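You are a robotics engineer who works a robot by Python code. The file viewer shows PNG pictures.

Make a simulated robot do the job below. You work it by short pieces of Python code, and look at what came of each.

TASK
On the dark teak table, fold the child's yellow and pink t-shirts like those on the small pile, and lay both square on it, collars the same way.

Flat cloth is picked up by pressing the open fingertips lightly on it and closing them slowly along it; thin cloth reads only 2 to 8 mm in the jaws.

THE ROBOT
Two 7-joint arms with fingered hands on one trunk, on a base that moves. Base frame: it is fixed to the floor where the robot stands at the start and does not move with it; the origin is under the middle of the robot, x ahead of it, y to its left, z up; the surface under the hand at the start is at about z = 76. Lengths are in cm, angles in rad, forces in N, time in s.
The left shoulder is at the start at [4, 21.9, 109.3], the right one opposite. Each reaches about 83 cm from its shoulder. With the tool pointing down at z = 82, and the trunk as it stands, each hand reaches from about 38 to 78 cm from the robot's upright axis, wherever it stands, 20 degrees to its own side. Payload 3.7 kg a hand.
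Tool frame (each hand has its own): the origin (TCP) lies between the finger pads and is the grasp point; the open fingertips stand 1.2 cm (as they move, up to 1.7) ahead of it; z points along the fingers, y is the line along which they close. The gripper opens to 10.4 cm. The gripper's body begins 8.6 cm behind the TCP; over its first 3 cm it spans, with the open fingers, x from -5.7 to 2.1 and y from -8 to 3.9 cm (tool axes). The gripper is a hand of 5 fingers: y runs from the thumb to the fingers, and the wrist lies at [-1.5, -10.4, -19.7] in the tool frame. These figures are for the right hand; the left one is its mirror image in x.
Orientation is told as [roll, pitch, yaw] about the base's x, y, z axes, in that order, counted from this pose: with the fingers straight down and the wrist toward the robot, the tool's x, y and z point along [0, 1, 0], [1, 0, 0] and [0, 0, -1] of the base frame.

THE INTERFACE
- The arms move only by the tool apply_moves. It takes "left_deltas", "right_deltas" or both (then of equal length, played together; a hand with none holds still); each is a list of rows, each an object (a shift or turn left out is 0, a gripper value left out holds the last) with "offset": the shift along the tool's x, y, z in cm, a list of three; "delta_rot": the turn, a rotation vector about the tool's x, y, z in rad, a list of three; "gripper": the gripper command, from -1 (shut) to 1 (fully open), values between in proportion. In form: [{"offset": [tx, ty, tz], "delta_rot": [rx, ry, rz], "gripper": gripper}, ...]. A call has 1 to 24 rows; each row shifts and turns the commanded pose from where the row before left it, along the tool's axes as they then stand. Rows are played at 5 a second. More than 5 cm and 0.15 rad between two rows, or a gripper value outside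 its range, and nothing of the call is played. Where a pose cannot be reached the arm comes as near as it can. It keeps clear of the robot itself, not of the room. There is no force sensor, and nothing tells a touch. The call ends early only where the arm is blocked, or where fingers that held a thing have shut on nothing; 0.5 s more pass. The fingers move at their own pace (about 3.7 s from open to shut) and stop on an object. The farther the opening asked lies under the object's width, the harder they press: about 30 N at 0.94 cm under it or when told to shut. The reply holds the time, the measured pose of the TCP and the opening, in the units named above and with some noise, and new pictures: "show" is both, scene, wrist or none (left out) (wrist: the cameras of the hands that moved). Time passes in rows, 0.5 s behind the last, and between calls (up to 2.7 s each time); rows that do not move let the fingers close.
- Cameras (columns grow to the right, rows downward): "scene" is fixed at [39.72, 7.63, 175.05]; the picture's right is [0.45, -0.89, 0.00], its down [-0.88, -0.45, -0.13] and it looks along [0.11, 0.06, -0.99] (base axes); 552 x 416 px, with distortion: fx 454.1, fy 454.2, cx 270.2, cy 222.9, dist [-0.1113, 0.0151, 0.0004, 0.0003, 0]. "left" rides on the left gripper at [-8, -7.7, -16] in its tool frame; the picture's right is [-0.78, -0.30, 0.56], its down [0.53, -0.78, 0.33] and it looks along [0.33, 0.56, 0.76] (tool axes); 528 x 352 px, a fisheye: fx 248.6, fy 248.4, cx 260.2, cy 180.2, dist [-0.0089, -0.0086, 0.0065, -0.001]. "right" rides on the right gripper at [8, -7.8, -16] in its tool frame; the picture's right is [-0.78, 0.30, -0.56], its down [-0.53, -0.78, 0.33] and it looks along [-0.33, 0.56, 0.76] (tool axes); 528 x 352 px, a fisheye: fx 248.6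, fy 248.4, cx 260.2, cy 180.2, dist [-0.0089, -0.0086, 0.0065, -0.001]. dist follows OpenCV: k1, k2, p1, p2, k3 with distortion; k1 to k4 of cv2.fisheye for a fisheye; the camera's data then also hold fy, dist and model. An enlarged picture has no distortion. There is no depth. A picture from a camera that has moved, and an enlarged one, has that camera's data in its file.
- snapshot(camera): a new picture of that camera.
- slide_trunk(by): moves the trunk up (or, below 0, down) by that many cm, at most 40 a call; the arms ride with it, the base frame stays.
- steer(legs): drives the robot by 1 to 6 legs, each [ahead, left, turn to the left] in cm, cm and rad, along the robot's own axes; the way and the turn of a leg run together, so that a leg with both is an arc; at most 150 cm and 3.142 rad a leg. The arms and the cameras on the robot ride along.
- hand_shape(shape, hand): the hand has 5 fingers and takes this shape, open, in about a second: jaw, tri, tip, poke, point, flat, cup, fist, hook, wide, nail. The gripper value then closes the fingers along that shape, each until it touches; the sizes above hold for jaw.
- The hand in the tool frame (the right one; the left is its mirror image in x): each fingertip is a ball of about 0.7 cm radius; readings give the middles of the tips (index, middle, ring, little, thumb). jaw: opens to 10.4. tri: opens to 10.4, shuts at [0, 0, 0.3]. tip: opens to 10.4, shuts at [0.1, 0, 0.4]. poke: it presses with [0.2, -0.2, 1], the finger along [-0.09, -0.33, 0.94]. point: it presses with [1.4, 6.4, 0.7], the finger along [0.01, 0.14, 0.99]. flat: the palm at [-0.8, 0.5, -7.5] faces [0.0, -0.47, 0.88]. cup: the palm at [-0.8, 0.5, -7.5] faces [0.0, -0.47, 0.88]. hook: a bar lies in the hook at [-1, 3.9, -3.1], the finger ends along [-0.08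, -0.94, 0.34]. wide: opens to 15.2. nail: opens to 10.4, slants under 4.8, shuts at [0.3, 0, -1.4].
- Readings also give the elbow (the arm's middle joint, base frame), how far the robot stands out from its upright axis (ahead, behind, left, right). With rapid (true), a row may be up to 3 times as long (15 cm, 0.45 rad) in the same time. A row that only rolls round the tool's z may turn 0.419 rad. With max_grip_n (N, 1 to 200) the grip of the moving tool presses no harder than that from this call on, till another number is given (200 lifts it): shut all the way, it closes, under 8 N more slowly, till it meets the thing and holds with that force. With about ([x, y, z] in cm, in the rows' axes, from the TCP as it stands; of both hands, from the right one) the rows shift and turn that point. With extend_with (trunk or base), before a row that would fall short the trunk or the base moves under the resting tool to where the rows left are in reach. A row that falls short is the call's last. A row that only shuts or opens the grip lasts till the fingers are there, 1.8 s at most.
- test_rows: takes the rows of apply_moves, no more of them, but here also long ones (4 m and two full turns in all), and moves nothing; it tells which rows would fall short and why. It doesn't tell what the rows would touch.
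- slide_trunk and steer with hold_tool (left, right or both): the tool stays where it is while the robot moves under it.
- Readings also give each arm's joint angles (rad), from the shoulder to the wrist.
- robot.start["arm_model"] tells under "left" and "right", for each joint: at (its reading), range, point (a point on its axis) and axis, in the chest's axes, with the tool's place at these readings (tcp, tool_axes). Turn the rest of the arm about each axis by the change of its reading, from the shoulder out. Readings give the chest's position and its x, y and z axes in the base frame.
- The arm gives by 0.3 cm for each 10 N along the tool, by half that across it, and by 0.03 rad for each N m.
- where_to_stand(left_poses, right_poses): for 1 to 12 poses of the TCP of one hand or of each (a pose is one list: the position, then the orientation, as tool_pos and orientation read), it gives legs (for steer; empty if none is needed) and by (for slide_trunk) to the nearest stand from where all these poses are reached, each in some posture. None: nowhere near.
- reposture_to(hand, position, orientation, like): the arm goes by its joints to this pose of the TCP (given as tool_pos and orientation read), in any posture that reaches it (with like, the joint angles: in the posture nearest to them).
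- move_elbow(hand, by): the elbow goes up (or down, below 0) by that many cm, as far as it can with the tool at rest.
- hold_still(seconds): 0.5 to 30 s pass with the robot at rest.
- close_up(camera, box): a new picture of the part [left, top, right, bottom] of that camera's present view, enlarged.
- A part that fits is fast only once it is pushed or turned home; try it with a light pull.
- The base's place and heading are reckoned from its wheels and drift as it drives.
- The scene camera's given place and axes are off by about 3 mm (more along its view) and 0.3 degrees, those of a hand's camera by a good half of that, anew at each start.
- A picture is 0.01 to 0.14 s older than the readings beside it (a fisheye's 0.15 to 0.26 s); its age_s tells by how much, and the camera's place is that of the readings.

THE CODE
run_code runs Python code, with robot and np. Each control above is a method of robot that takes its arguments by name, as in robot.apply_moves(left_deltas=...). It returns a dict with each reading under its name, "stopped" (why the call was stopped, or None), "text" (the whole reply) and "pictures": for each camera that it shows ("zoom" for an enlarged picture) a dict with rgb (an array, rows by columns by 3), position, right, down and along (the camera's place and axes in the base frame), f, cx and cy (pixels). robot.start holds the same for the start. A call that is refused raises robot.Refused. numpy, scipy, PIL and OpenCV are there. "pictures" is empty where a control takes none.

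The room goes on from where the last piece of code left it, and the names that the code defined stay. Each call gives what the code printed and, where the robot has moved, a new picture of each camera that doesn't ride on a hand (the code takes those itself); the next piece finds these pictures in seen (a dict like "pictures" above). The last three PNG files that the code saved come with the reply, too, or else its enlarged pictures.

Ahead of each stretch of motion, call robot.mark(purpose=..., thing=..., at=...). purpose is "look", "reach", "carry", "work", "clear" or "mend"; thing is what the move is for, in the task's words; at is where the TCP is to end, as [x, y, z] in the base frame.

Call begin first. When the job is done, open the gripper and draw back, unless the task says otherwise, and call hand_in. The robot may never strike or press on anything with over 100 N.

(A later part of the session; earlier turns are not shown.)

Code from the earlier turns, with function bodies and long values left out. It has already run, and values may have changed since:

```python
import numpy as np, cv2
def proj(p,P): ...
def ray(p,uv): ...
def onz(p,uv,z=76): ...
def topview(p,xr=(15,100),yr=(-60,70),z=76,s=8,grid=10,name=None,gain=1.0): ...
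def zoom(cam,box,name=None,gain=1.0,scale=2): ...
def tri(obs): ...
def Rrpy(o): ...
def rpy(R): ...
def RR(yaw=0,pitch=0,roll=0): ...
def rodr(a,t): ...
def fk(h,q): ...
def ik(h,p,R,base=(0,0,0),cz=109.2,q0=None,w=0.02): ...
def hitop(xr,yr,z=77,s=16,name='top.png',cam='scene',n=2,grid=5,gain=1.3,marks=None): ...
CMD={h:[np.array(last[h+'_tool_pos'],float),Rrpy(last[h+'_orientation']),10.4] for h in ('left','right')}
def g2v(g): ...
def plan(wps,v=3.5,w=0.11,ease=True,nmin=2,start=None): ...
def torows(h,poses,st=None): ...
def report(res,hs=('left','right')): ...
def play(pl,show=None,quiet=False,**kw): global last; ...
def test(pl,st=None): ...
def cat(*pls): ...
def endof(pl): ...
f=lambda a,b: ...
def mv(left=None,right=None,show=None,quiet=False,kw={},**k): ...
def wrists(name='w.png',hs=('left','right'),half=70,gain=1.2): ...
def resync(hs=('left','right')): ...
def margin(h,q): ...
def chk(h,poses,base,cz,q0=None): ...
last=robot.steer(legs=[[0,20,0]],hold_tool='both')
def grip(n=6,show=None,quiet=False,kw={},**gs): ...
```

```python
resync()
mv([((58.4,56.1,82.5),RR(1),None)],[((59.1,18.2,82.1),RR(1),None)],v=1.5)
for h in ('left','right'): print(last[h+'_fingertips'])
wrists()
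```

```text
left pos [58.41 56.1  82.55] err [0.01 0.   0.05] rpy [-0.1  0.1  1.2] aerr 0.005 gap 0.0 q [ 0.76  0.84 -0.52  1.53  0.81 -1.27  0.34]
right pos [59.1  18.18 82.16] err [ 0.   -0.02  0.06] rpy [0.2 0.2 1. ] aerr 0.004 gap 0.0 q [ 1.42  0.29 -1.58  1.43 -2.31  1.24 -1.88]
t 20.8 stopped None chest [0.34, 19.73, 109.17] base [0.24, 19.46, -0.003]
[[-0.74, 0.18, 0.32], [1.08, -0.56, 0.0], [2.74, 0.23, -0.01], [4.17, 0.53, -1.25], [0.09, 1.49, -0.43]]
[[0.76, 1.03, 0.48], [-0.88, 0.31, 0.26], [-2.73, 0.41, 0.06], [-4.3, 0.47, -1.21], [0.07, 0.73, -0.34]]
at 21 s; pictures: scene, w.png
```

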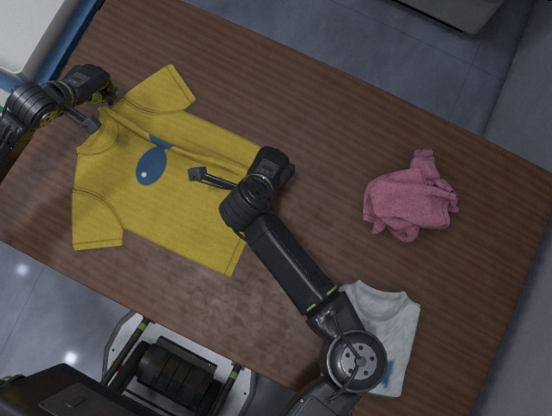

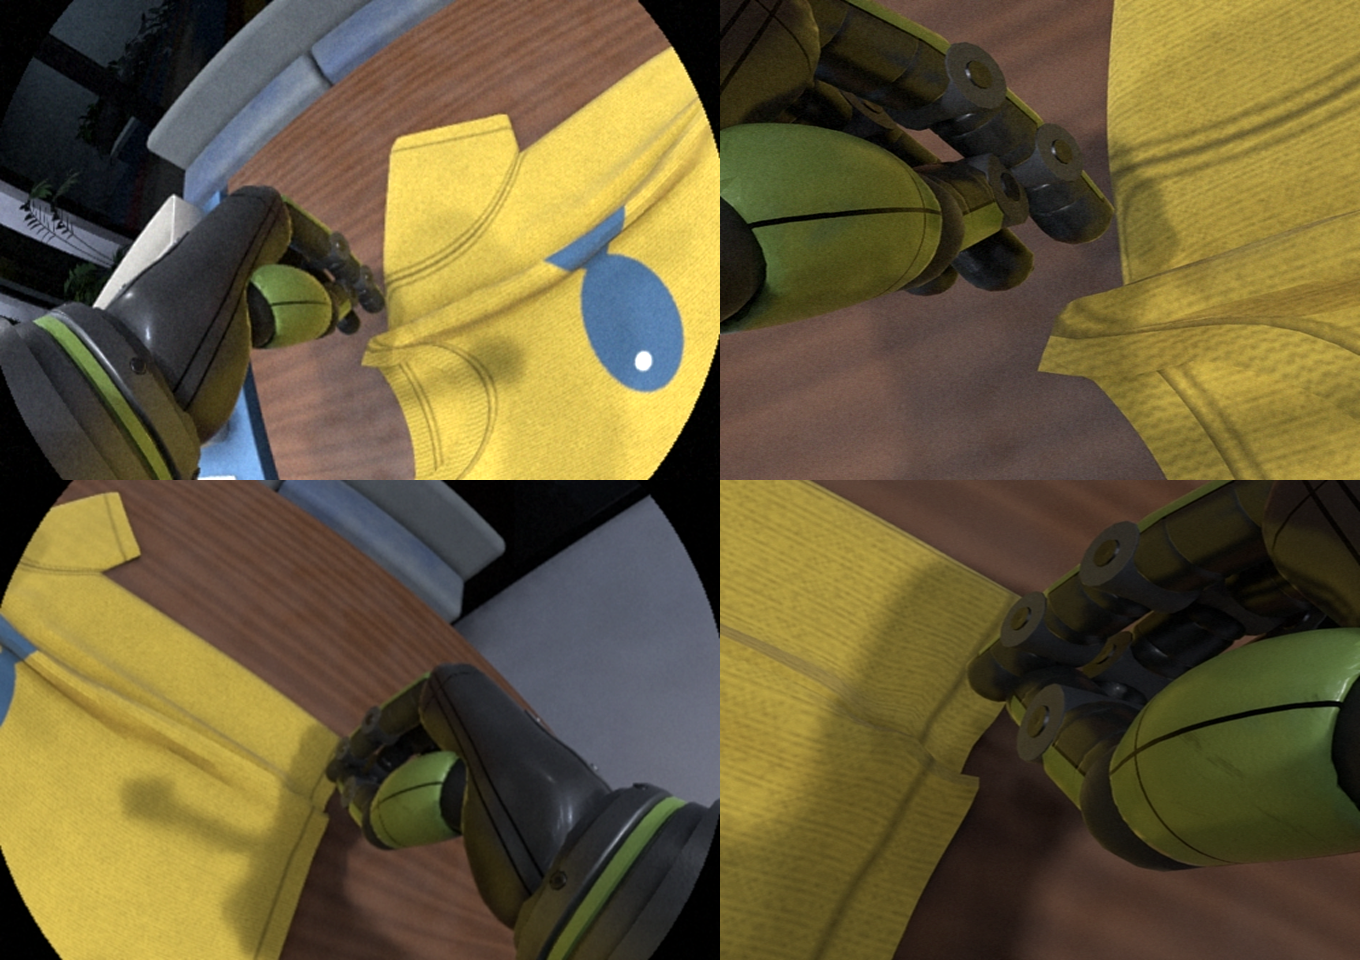

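```python
zoom('right',[200,160,280,230],'z1.png',1.5,1.6)
zoom('left',[250,215,330,285],'z2.png',1.3,1.6)
hitop((20,80),(10,70),77,16,'top.png');
```

```text
at 21 s; pictures: z1.png, z2.png, top.png
```

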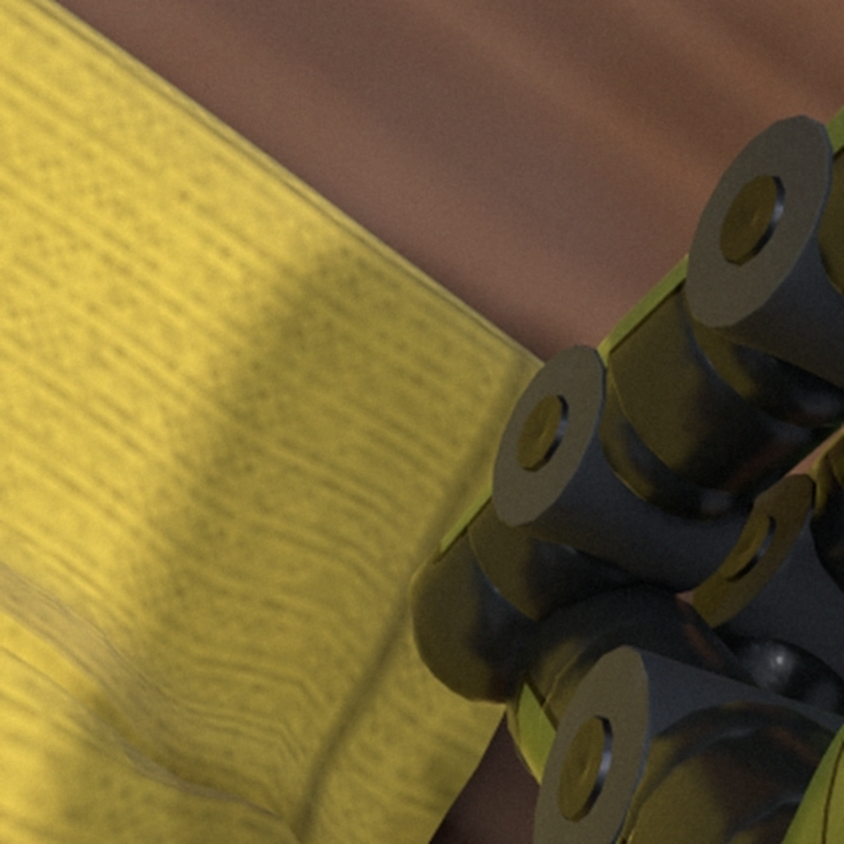

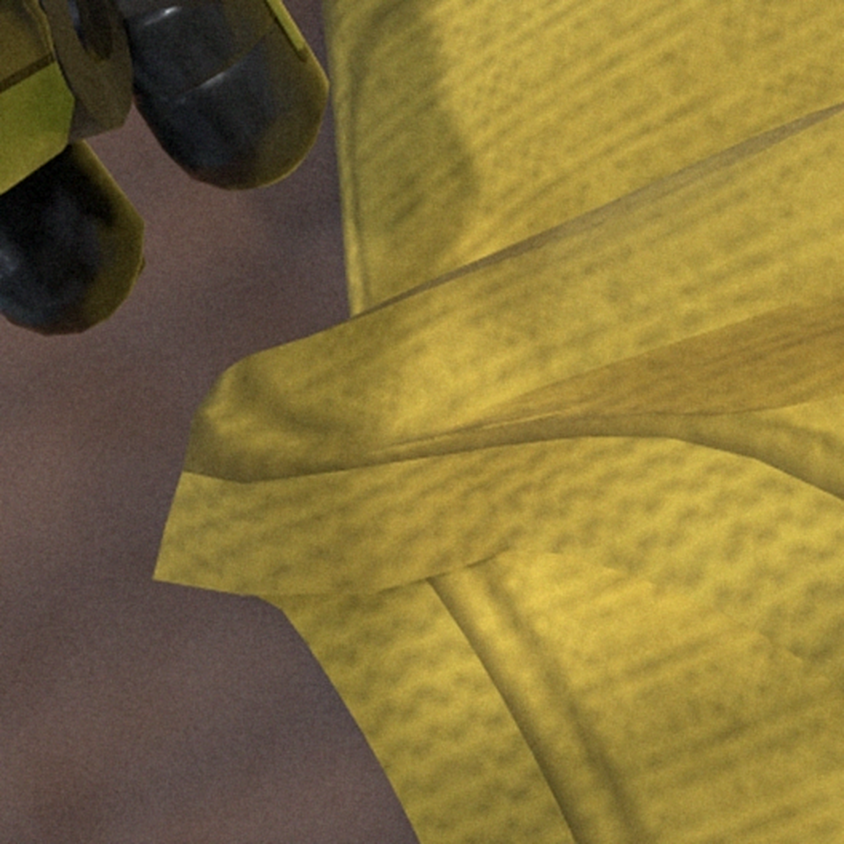

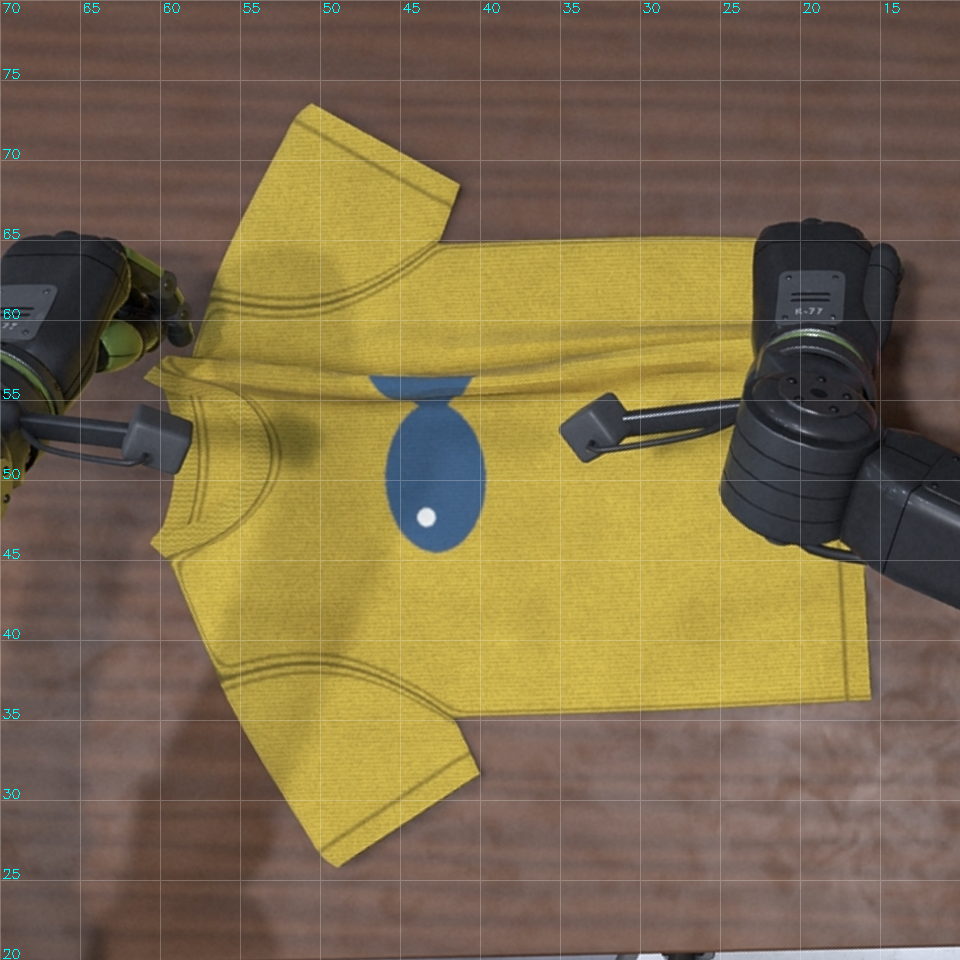

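```python
robot.mark(purpose='mend',thing='yellow t-shirt',at=[57.5,56,77.4])
mv([((57.8,56.0,81.5),RR(1),4.6),((57.5,56.0,80),RR(1),4.6)],[((58.9,18.3,81),RR(1),4.6),((58.8,18.3,79.6),RR(1),4.6)],v=1,nmin=9,kw=dict(max_grip_n=5))
print(last['left_finger_gap'],last['right_finger_gap'])
mv([((57.5,56.0,77.4),RR(1,1.5),None)],[((58.8,18.3,76.93),RR(1,1.5),None)],v=1)
for h in ('left','right'): print(last[h+'_fingertips'])
wrists('w0.png')
grip(left=1.6,right=1.6,n=5)
for h in ('left','right'): print(last[h+'_fingertips'])
wrists(half=45,gain=1.5)
```

```text
left pos [57.54 55.99 79.98] err [ 0.04 -0.01 -0.02] rpy [-0.1  0.1  1.2] aerr 0.005 gap 4.56 q [ 0.69  0.85 -0.52  1.55  0.79 -1.22  0.36]
right pos [58.79 18.3  79.65] err [-0.01  0.    0.05] rpy [0.2 0.2 1. ] aerr 0.004 gap 4.31 q [ 1.38  0.28 -1.61  1.42 -2.36  1.21 -1.86]
t 23.5 stopped None chest [0.34, 19.73, 109.17] base [0.24, 19.46, -0.003]
4.56 4.31
left pos [57.54 56.   77.55] err [0.04 0.   0.15] rpy [0.1 1.1 1.1] aerr 0.008 gap 4.5 q [ 0.67  0.83 -0.53  1.5   0.77 -1.18  0.34]
right pos [58.81 18.28 77.13] err [ 0.01 -0.02  0.2 ] rpy [0.  1.1 1. ] aerr 0.007 gap 4.45 q [ 1.34  0.26 -1.63  1.37 -2.37  1.17 -1.86]
t 24.8 stopped None chest [0.27, 19.69, 109.21] base [0.24, 19.46, -0.003]
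[[-0.59, 2.93, 0.47], [1.05, 3.0, 0.29], [2.69, 3.02, -0.05], [4.29, 3.16, -1.19], [0.11, -3.04, 0.2]]
[[0.61, 3.05, 0.41], [-1.06, 2.87, 0.22], [-2.77, 3.14, -0.04], [-4.35, 3.32, -1.25], [-0.08, -3.07, 0.36]]
left pos [57.54 56.04 77.51] err [0.04 0.04 0.11] rpy [0.1 1.2 1.2] aerr 0.007 gap 2.7 q [ 0.67  0.83 -0.53  1.5   0.77 -1.18  0.34]
right pos [58.8  18.32 77.07] err [0.   0.02 0.14] rpy [0.1 1.2 1. ] aerr 0.006 gap 2.91 q [ 1.34  0.26 -1.63  1.37 -2.37  1.17 -1.86]
t 26.7 stopped None chest [0.3, 19.71, 109.2] base [0.24, 19.46, -0.003]
[[-0.58, 1.86, 0.31], [1.1, 2.17, 0.3], [2.73, 1.76, -0.03], [4.38, 1.9, -1.25], [-0.07, -1.65, 0.17]]
[[0.63, 1.93, 0.31], [-1.03, 2.18, 0.33], [-2.65, 1.79, 0.05], [-4.32, 2.02, -1.27], [0.15, -1.49, 0.08]]
at 28 s; pictures: scene, w0.png, w.png
```

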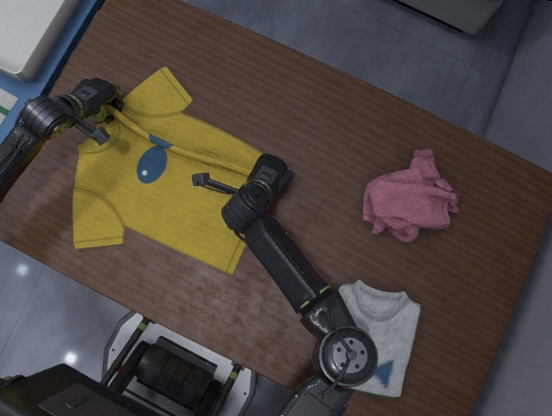

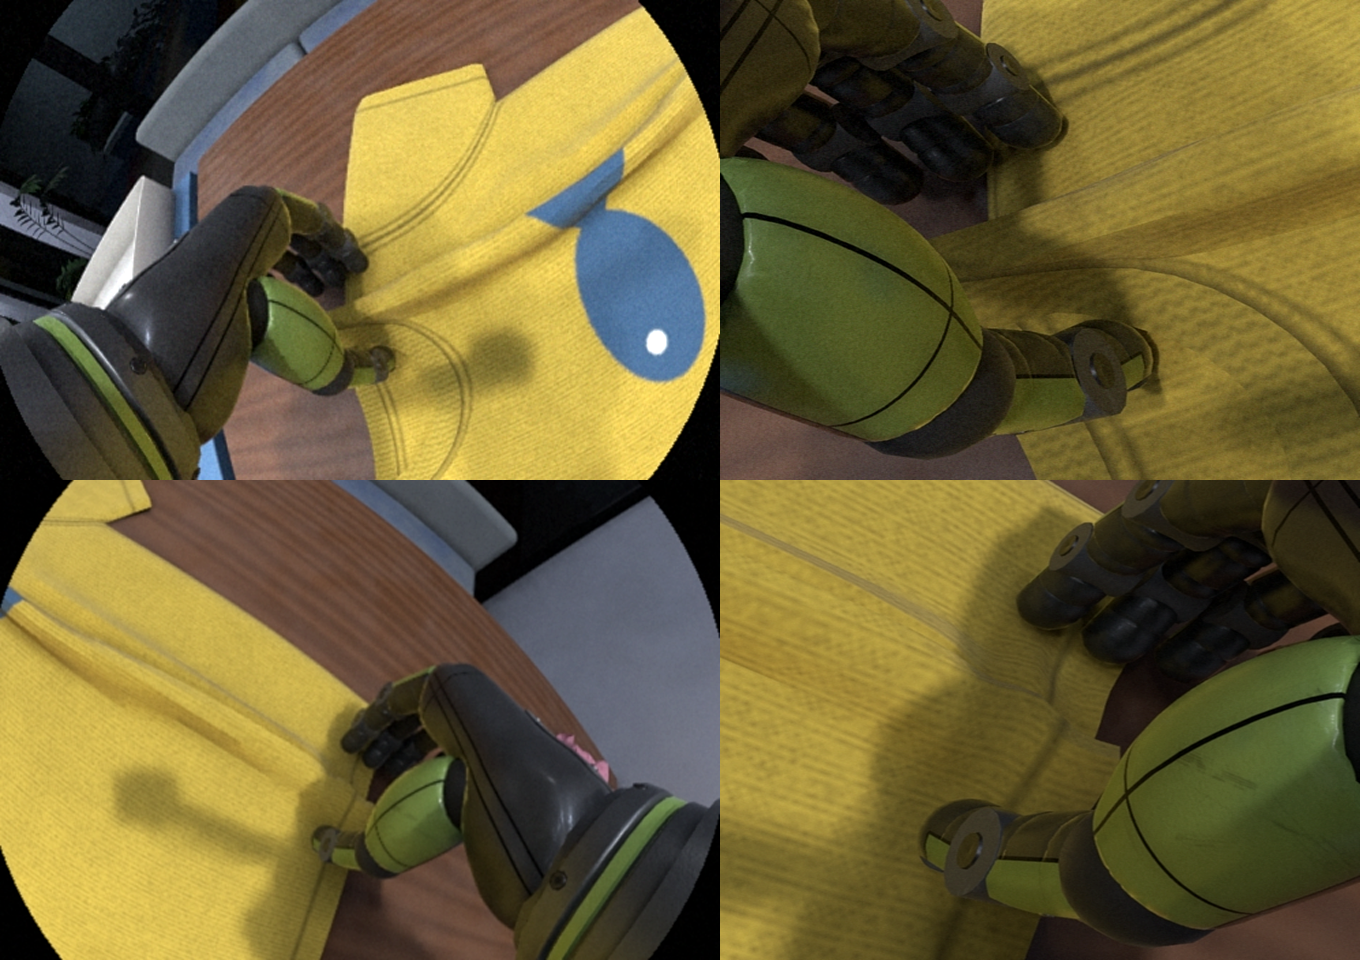

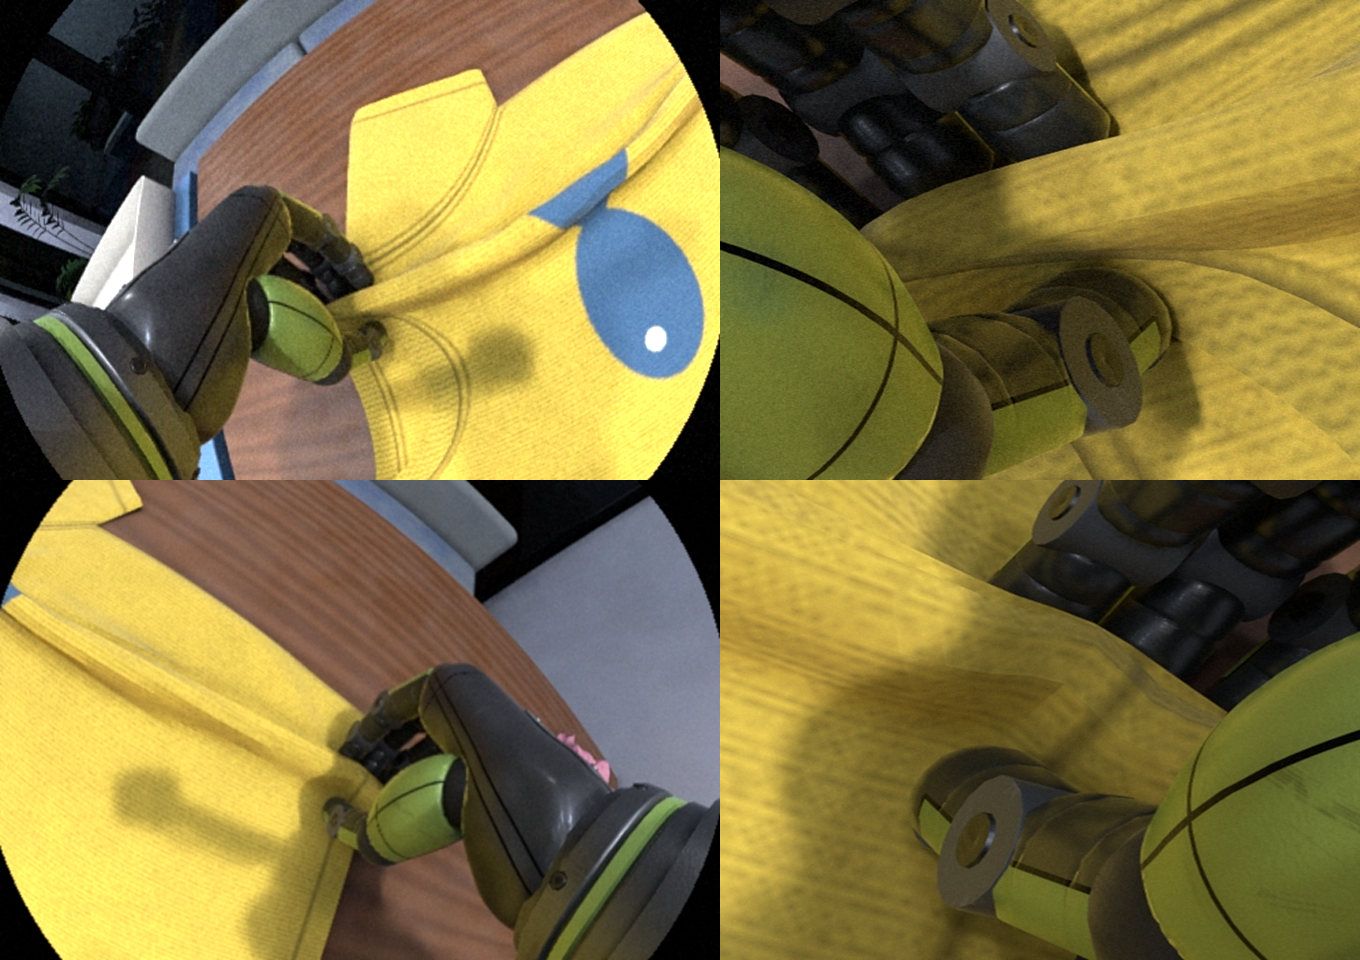

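```python
grip(left=0,right=0,n=3)
for h in ('left','right'): print(last[h+'_fingertips'])
wrists(half=45,gain=1.5)
```

```text
left pos [57.53 56.04 77.46] err [0.03 0.04 0.06] rpy [0.1 1.3 1.2] aerr 0.005 gap 1.73 q [ 0.67  0.83 -0.53  1.5   0.77 -1.18  0.34]
right pos [58.8  18.31 77.07] err [0.   0.01 0.14] rpy [0.1 1.2 1. ] aerr 0.006 gap 1.73 q [ 1.34  0.26 -1.63  1.37 -2.37  1.17 -1.86]
t 29.1 stopped None chest [0.31, 19.7, 109.2] base [0.24, 19.46, -0.003]
[[-0.62, 1.18, 0.31], [1.07, 1.49, 0.22], [2.66, 1.04, -0.01], [4.37, 1.32, -1.26], [-0.05, -0.96, 0.11]]
[[0.71, 1.36, 0.35], [-1.11, 1.55, 0.3], [-2.76, 1.17, 0.0], [-4.15, 1.39, -1.31], [0.15, -0.99, 0.07]]
at 29 s; pictures: scene, w.png
```

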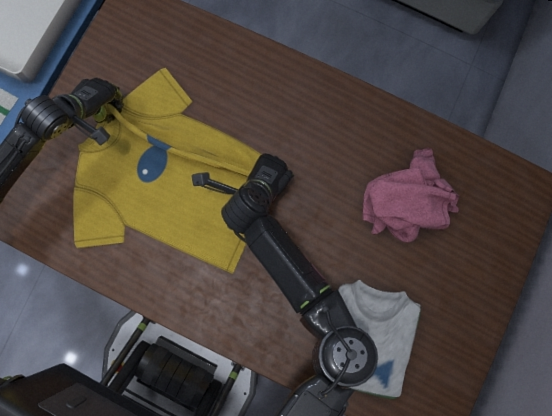

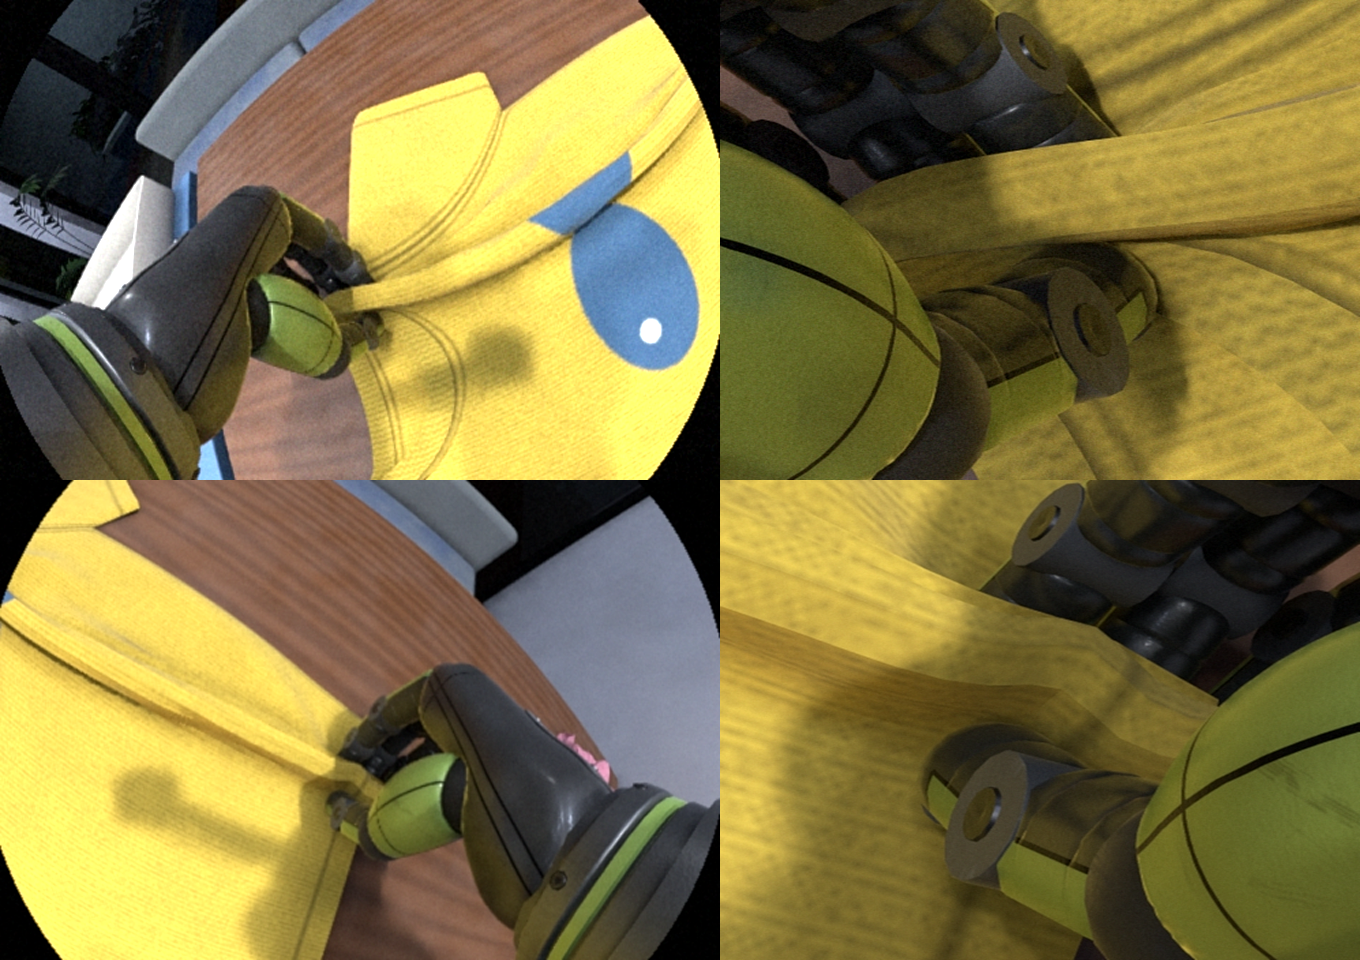

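```python
last=robot.hold_still(seconds=1.0); report(last)
for h in ('left','right'): print(last[h+'_fingertips'])
wrists(half=45,gain=1.5)
```

```text
left pos [57.53 56.04 77.47] err [0.03 0.04 0.07] rpy [0.1 1.3 1.2] aerr 0.005 gap 1.69 q [ 0.67  0.83 -0.53  1.5   0.77 -1.18  0.34]
right pos [58.79 18.31 77.04] err [-0.01  0.01  0.11] rpy [0.1 1.2 1. ] aerr 0.006 gap 1.48 q [ 1.34  0.26 -1.63  1.37 -2.37  1.17 -1.86]
t 30.1 stopped None chest [0.31, 19.71, 109.2] base [0.24, 19.46, -0.003]
[[-0.62, 1.18, 0.31], [1.07, 1.49, 0.22], [2.66, 1.04, -0.01], [4.37, 1.32, -1.26], [-0.05, -0.96, 0.11]]
[[0.63, 1.33, 0.3], [-1.02, 1.43, 0.31], [-2.74, 1.08, -0.07], [-4.3, 1.21, -1.18], [0.1, -0.93, 0.11]]
at 30 s; pictures: scene, w.png
```

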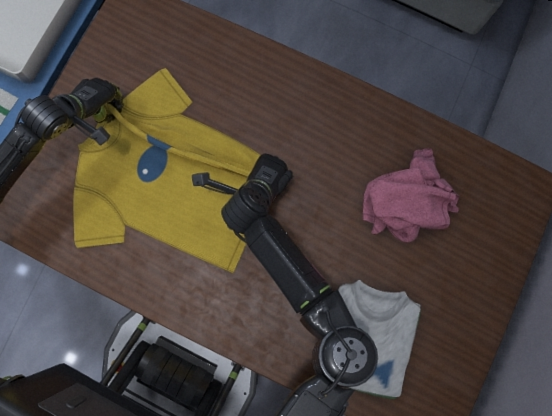

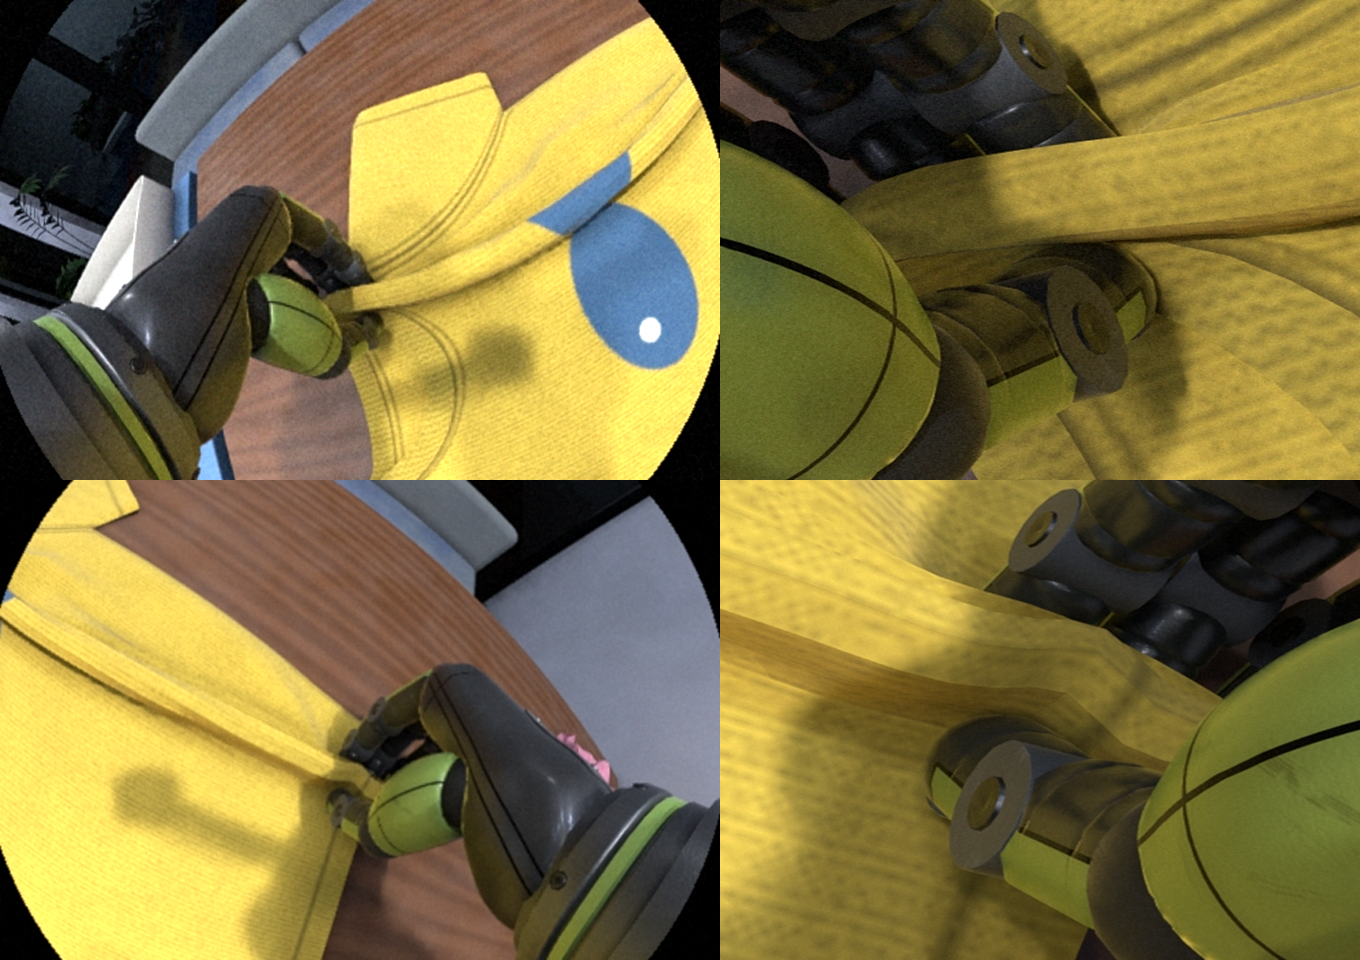

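```python
robot.mark(purpose='work',thing='yellow t-shirt',at=[40,45,79])
pl={'left':[(np.array((57.5,56.0,z)),RR(1,1.5),0) for z in (77.5,77.6,77.7,78,78.8,80,81.5,83,84,84.5)],
    'right':[(np.array((58.8,18.3,z-.45)),RR(1,1.5),0) for z in (77.5,77.6,77.7,78,78.8,80,81.5,83,84,84.5)]}
play(pl,max_grip_n=8)
for h in ('left','right'): print(last[h+'_fingertips'])
wrists(half=55,gain=1.3)
```

```text
left pos [57.55 56.   84.53] err [0.05 0.   0.03] rpy [0.1 1.3 1.2] aerr 0.005 gap 0.93 q [ 0.78  0.85 -0.5   1.56  0.83 -1.35  0.34]
right pos [58.81 18.34 84.05] err [0.01 0.04 0.  ] rpy [0.1 1.3 0.9] aerr 0.004 gap 1.14 q [ 1.46  0.29 -1.57  1.44 -2.26  1.28 -1.9 ]
t 32.5 stopped None chest [0.35, 19.76, 109.21] base [0.24, 19.46, -0.003]
[[-0.47, 1.15, 0.42], [1.06, 1.19, 0.26], [2.64, 0.72, -0.02], [4.24, 0.92, -1.16], [-0.01, -0.7, 0.12]]
[[0.59, 1.22, 0.29], [-1.18, 1.2, 0.29], [-2.66, 0.93, 0.12], [-4.26, 0.94, -1.22], [0.11, -0.53, 0.08]]
at 33 s; pictures: scene, w.png
```

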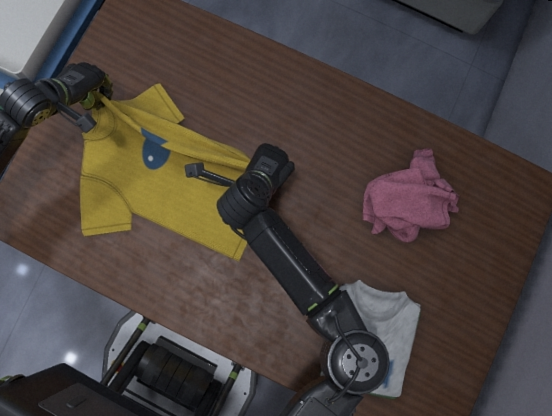

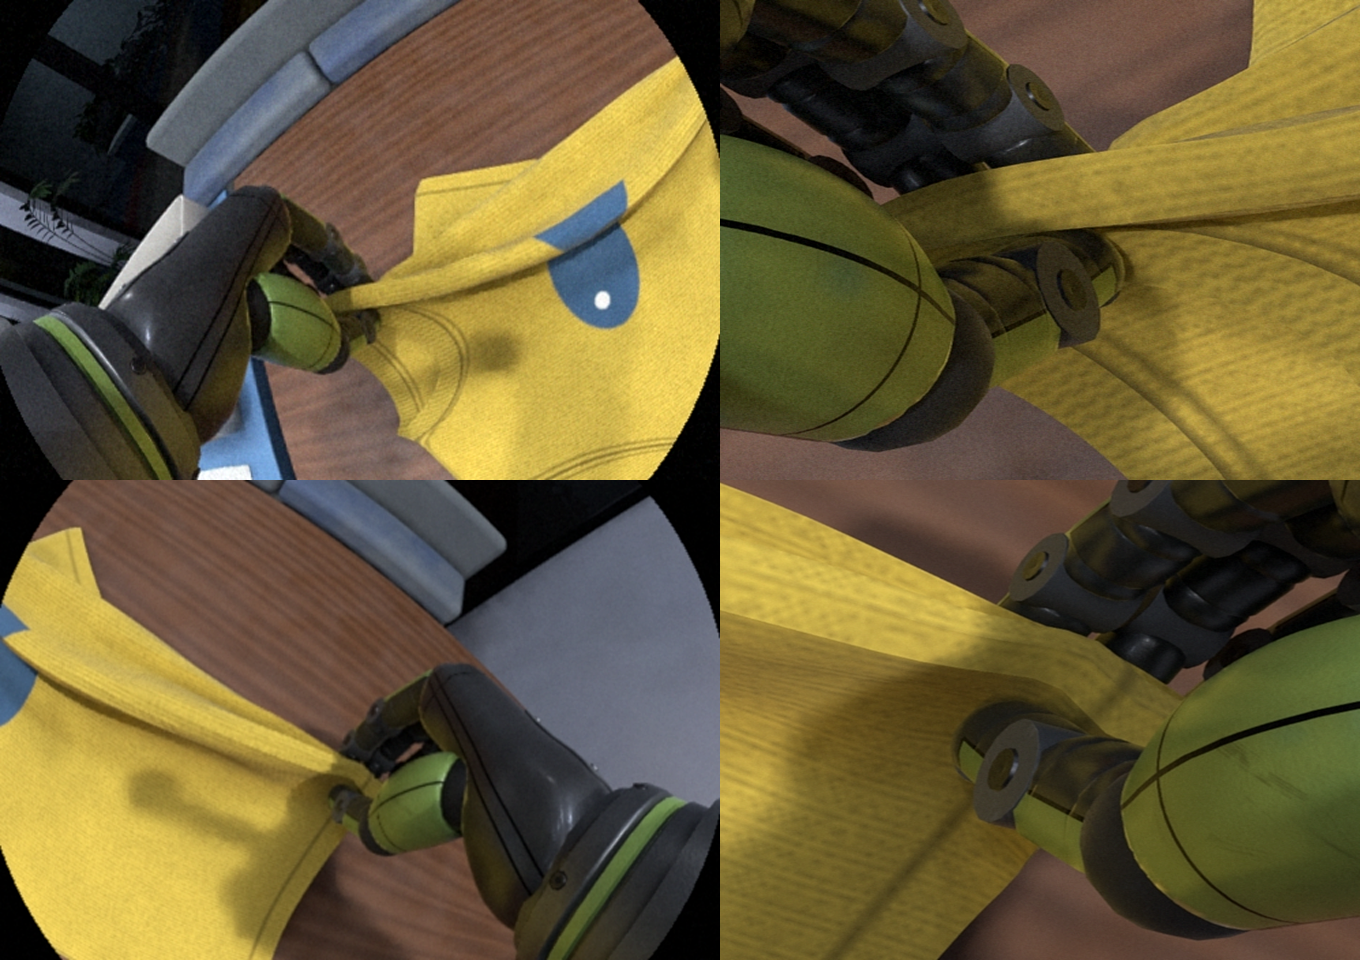

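```python
pl=plan({'left':[((59,55.6,96),RR(1,-5),None),((64,50.5,109),RR(0,-15),None),((71,45.8,114.5),RR(0,-22),None)],
         'right':[((60,17.0,95.6),RR(1,-5),None),((64.5,11.7,108.6),RR(0,-15),None),((71,7.0,114.1),RR(0,-22),None)]},v=2.6)
test(pl); play(pl)
wrists(half=90,gain=1.2)
```

```text
17 rows; every row is in reach
left fingertips at the last pose, as now bent (base frame): [[72.2, 45.3, 114.6], [72.2, 46.9, 114.8], [71.6, 48.5, 114.8], [71.4, 50.0, 116.0], [70.4, 45.8, 114.2]]
right fingertips at the last pose, as now bent (base frame): [[72.1, 7.5, 114.3], [72.1, 5.8, 114.3], [71.8, 4.2, 114.4], [71.4, 2.6, 115.6], [70.4, 7.0, 113.8]]
left pos [ 71.02  45.75 114.57] err [ 0.02 -0.05  0.07] rpy [ -0.1 -21.9  -0.2] aerr 0.005 gap 0.93 q [ 1.52  0.45 -0.61  1.13  0.64 -1.38  0.29]
right pos [ 70.92   6.92 114.15] err [-0.08 -0.08  0.05] rpy [ -0.1 -22.2   0.1] aerr 0.004 gap 0.86 q [ 1.85  0.39 -1.38  1.13 -2.18  1.19 -2.35]
t 37.3 stopped None chest [0.44, 19.63, 109.13] base [0.24, 19.46, -0.003]
at 38 s; pictures: scene, w.png
```

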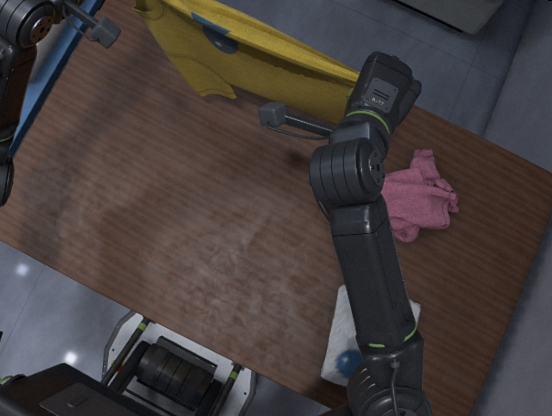

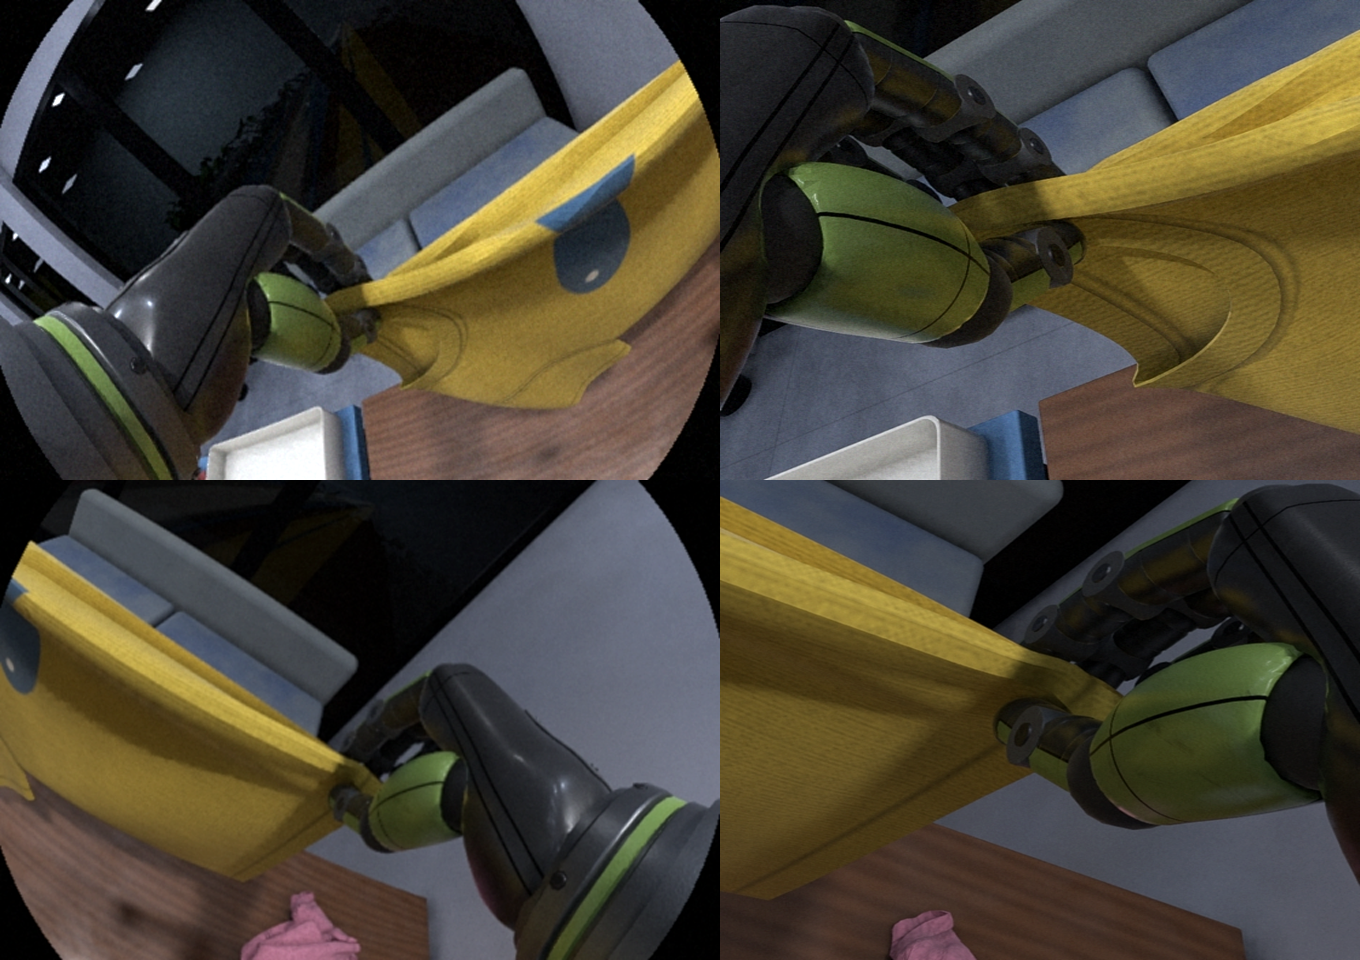

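```python
def snap(c): return robot.snapshot(camera=c)['pictures'][c]
S,L,R=snap('scene'),snap('left'),snap('right')
g=lambda a,b:((a+.5)*528/720-.5,(b+.5)*352/480-.5)
print(tri([(L,g(630,345)),(R,g(33,319)),(S,(237,98))]))
print(tri([(L,g(581,400)),(S,(201,96))]))
print(tri([(L,g(592,277)),(S,(222,47))]))
zoom('scene',[120,0,370,130],'z1.png',1.4,2)
zoom('left',[340,180,520,320],'z2.png',1.4,2)
```

```text
(array([69.44, 29.63, 89.16]), [0.92, 0.35, 0.71])
(array([67.54, 37.13, 87.32]), [1.04, 1.04])
(array([ 70.75,  32.43, 104.87]), [0.37, 0.37])
at 38 s; pictures: z1.png, z2.png
```

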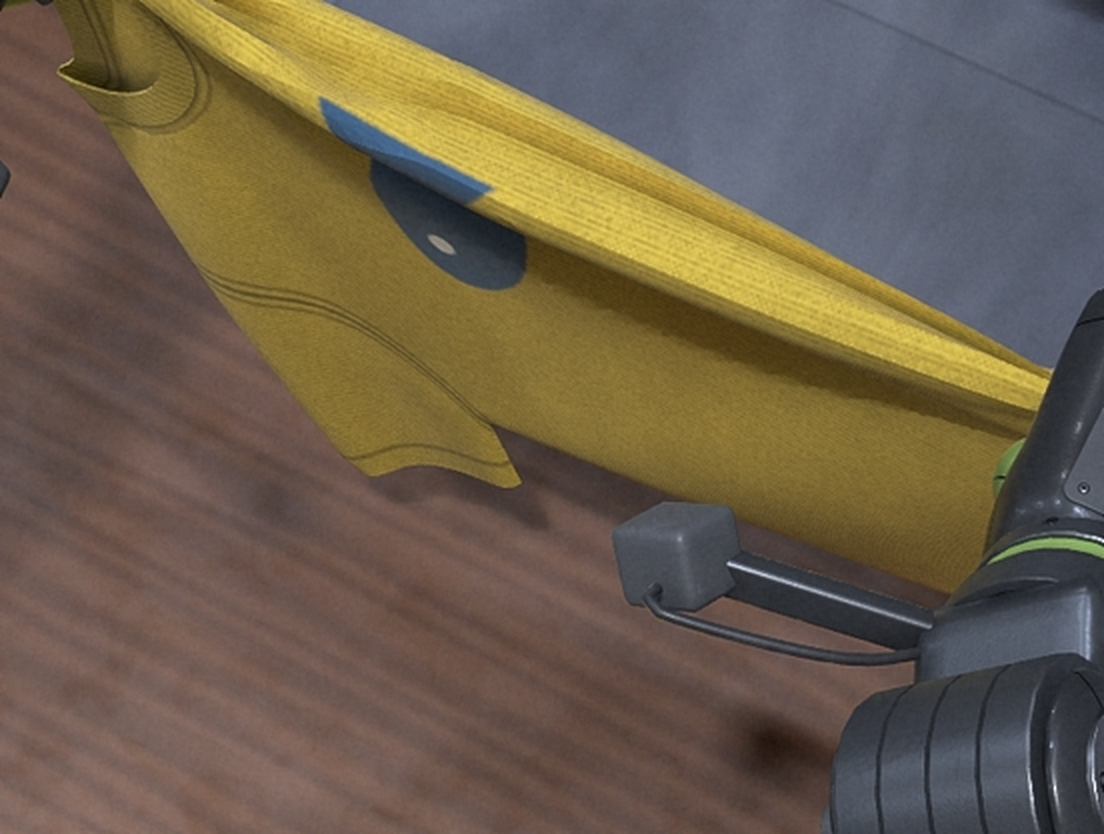

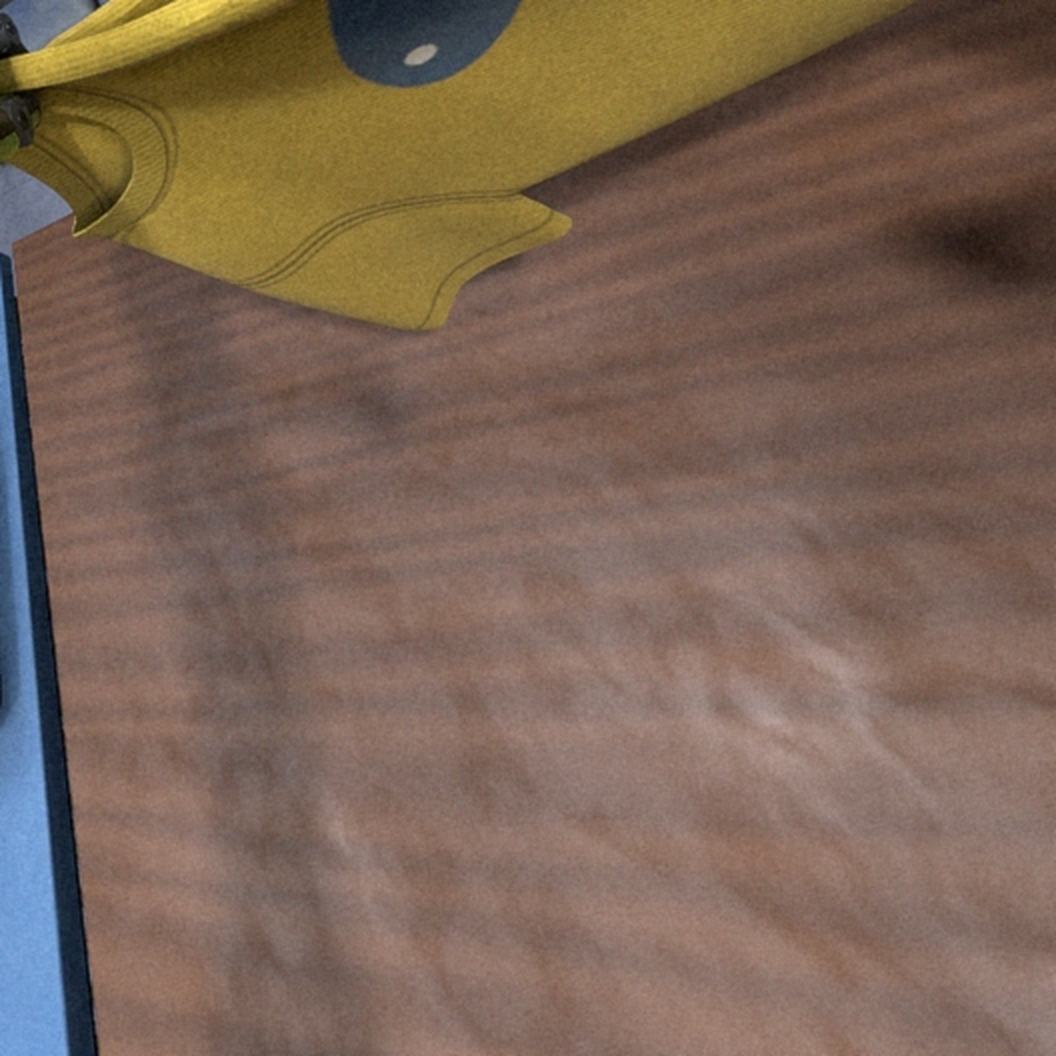

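```python
def chkpl(pl,step=3):
    b=last['robot x, y, heading']; base=(b[0],b[1],np.degrees(b[2])); cz=last['chest position'][2]
    for h in pl:
        q=np.array(last[h+'_joint angles']); out=[]
        idx=list(range(0,len(pl[h]),step))+[len(pl[h])-1]
        for i in idx:
            p,R,_=pl[h][i]; q,e,pts=ik(h,p,R,base,cz,q0=q); m=margin(h,q)
            out.append('%d:%s%.2f/j%d'%(i,'ERR%.1f '%e if e>.2 else '',m[0],m[1]))
        print(h,' '.join(out),'q',q)
def both(seq,yl=46.1,yr=6.8,dz=-.45):
    return {'left':[((x,yl,z),RR(0,p),g) for x,z,p,g in seq],'right':[((x,yr,z+dz),RR(0,p),g) for x,z,p,g in seq]}
pl=plan(both([(73.5,108.5,-22,None),(68,102.5,-24,None),(56,90.5,-28,None),(46,81.5,-30,None),(42,78.9,-30,None)]),v=2.4)
test(pl); chkpl(pl)
```

```text
24 rows; right hand would fall short: row 18, 19, 20, 21, 23 (row 18: joint 3, 5 at its end (1 is at the shoulder); short by 2.3 cm and 0.017 rad; another posture of the arm reaches the last pose; with extend_with the robot looks for a place from which the rows are in reach)
left fingertips at the last pose, as now bent (base frame): [[43.2, 45.6, 79.1], [43.2, 47.2, 79.3], [42.6, 48.8, 79.3], [42.2, 50.3, 80.4], [41.5, 46.0, 78.5]]
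right fingertips at the last pose, as now bent (base frame): [[43.2, 7.4, 78.7], [43.1, 5.7, 78.7], [42.6, 4.1, 78.7], [42.2, 2.5, 79.9], [41.5, 6.9, 78.1]]
left 0:0.67/j6 3:0.78/j6 6:0.75/j6 9:0.77/j4 12:0.55/j4 15:0.39/j4 18:0.27/j4 21:0.18/j4 23:0.16/j4 q [-0.18  1.1  -0.44  2.36 -0.31 -0.91  1.34]
right 0:0.65/j7 3:0.61/j5 6:0.45/j5 9:0.28/j5 12:0.10/j5 15:0.05/j5 18:ERR1.5 0.05/j3 21:ERR2.7 0.05/j3 23:ERR3.0 0.05/j3 q [ 1.76  0.2  -2.52  2.31 -2.81  1.72 -0.59]
at 38 s; pictures: scene
```

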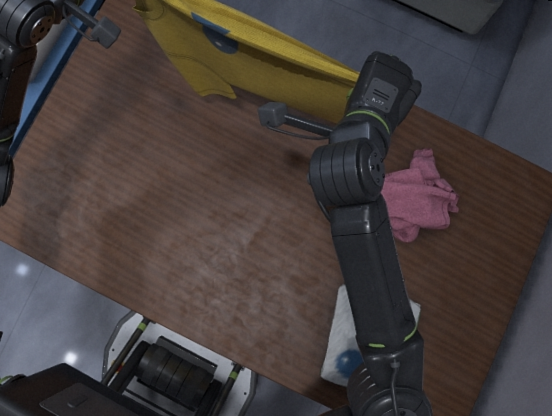

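```python
for pit,yaw in [(-20,0),(-15,0),(-22,12),(-25,20),(-15,10)]:
    w=both([(73.5,108.5,-22,None),(68,102.5,-22,None),(56,90.5,-24,None),(46,81.5,-27,None),(42,78.9,-28,None)])
    w['right']=[(p,RR(yaw*k,-22+(pit+22)*k),g) for (p,_,g),k in zip(w['right'],(0,.2,.6,.9,1))]
    pl=plan(w,v=2.4); print(pit,yaw); chkpl({'right':pl['right']}); 
    r=robot.test_rows(right_deltas=torows('right',pl['right'][:24])); print(len(pl['right']),r['text'].split('\n')[0])
```

```text
-20 0
right 0:0.65/j7 3:0.62/j5 6:0.50/j5 9:0.38/j5 12:0.26/j5 15:0.12/j5 18:0.05/j5 21:ERR0.9 0.05/j5 23:ERR1.3 0.05/j5 q [ 1.84  0.32 -2.52  2.32 -2.81  1.47 -0.69]
24 right hand would fall short: row 22, 24 (row 22: joint 3, 5 at its end (1 is at the shoulder); short by 1.2 cm and 0.017 rad; another posture of the arm reaches the last pose; with extend_with the robot looks for a place from which the rows are in reach)
-15 0
right 0:0.65/j7 3:0.62/j5 6:0.52/j5 9:0.43/j5 12:0.33/j5 15:0.21/j5 18:0.07/j5 21:0.05/j5 23:ERR0.4 0.05/j3 q [ 1.86  0.39 -2.52  2.32 -2.81  1.35 -0.74]
24 every row is in reach
-22 12
right 0:0.65/j7 3:0.62/j5 6:0.51/j5 9:0.40/j5 12:0.27/j5 15:0.11/j5 18:ERR1.3 0.05/j5 21:ERR3.4 0.05/j5 23:ERR3.4 0.05/j5 q [-0.07  0.37 -0.21  2.32 -2.81  1.12 -2.95]
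24 right hand would fall short: row 19, 20, 21, 22, 23 (row 19: joint 5 at its end (1 is at the shoulder); short by 2.3 cm and 0.017 rad; another posture of the arm reaches the last pose; with extend_with the robot looks for a place from which the rows are in reach)
-25 20
right 0:0.65/j7 3:0.62/j5 6:0.51/j5 9:0.40/j5 12:0.26/j5 15:0.08/j5 18:ERR1.2 0.05/j5 21:ERR1.5 0.05/j5 23:ERR1.6 0.05/j7 q [-0.09  0.46 -0.27  2.31 -2.81  0.99 -2.95]
24 right hand would fall short: row 18, 19, 20, 21, 22, 23 (row 18: joint 5 at its end (1 is at the shoulder); short by 0.8 cm and 0.0 rad; another posture of the arm reaches the last pose; with extend_with the robot looks for a place from which the rows are in reach)
-15 10
right 0:0.65/j7 3:0.62/j5 6:0.54/j5 9:0.46/j5 12:0.36/j5 15:0.24/j5 18:0.09/j5 21:ERR1.2 0.05/j5 23:ERR1.9 0.05/j5 q [ 1.73  0.66 -2.29  2.31 -2.81  1.21 -1.2 ]
24 right hand would fall short: row 21, 22, 23 (row 21: joint 5 at its end (1 is at the shoulder); short by 0.9 cm and 0.0 rad; another posture of the arm reaches the last pose; with extend_with the robot looks for a place from which the rows are in reach)
at 38 s; pictures: scene
```

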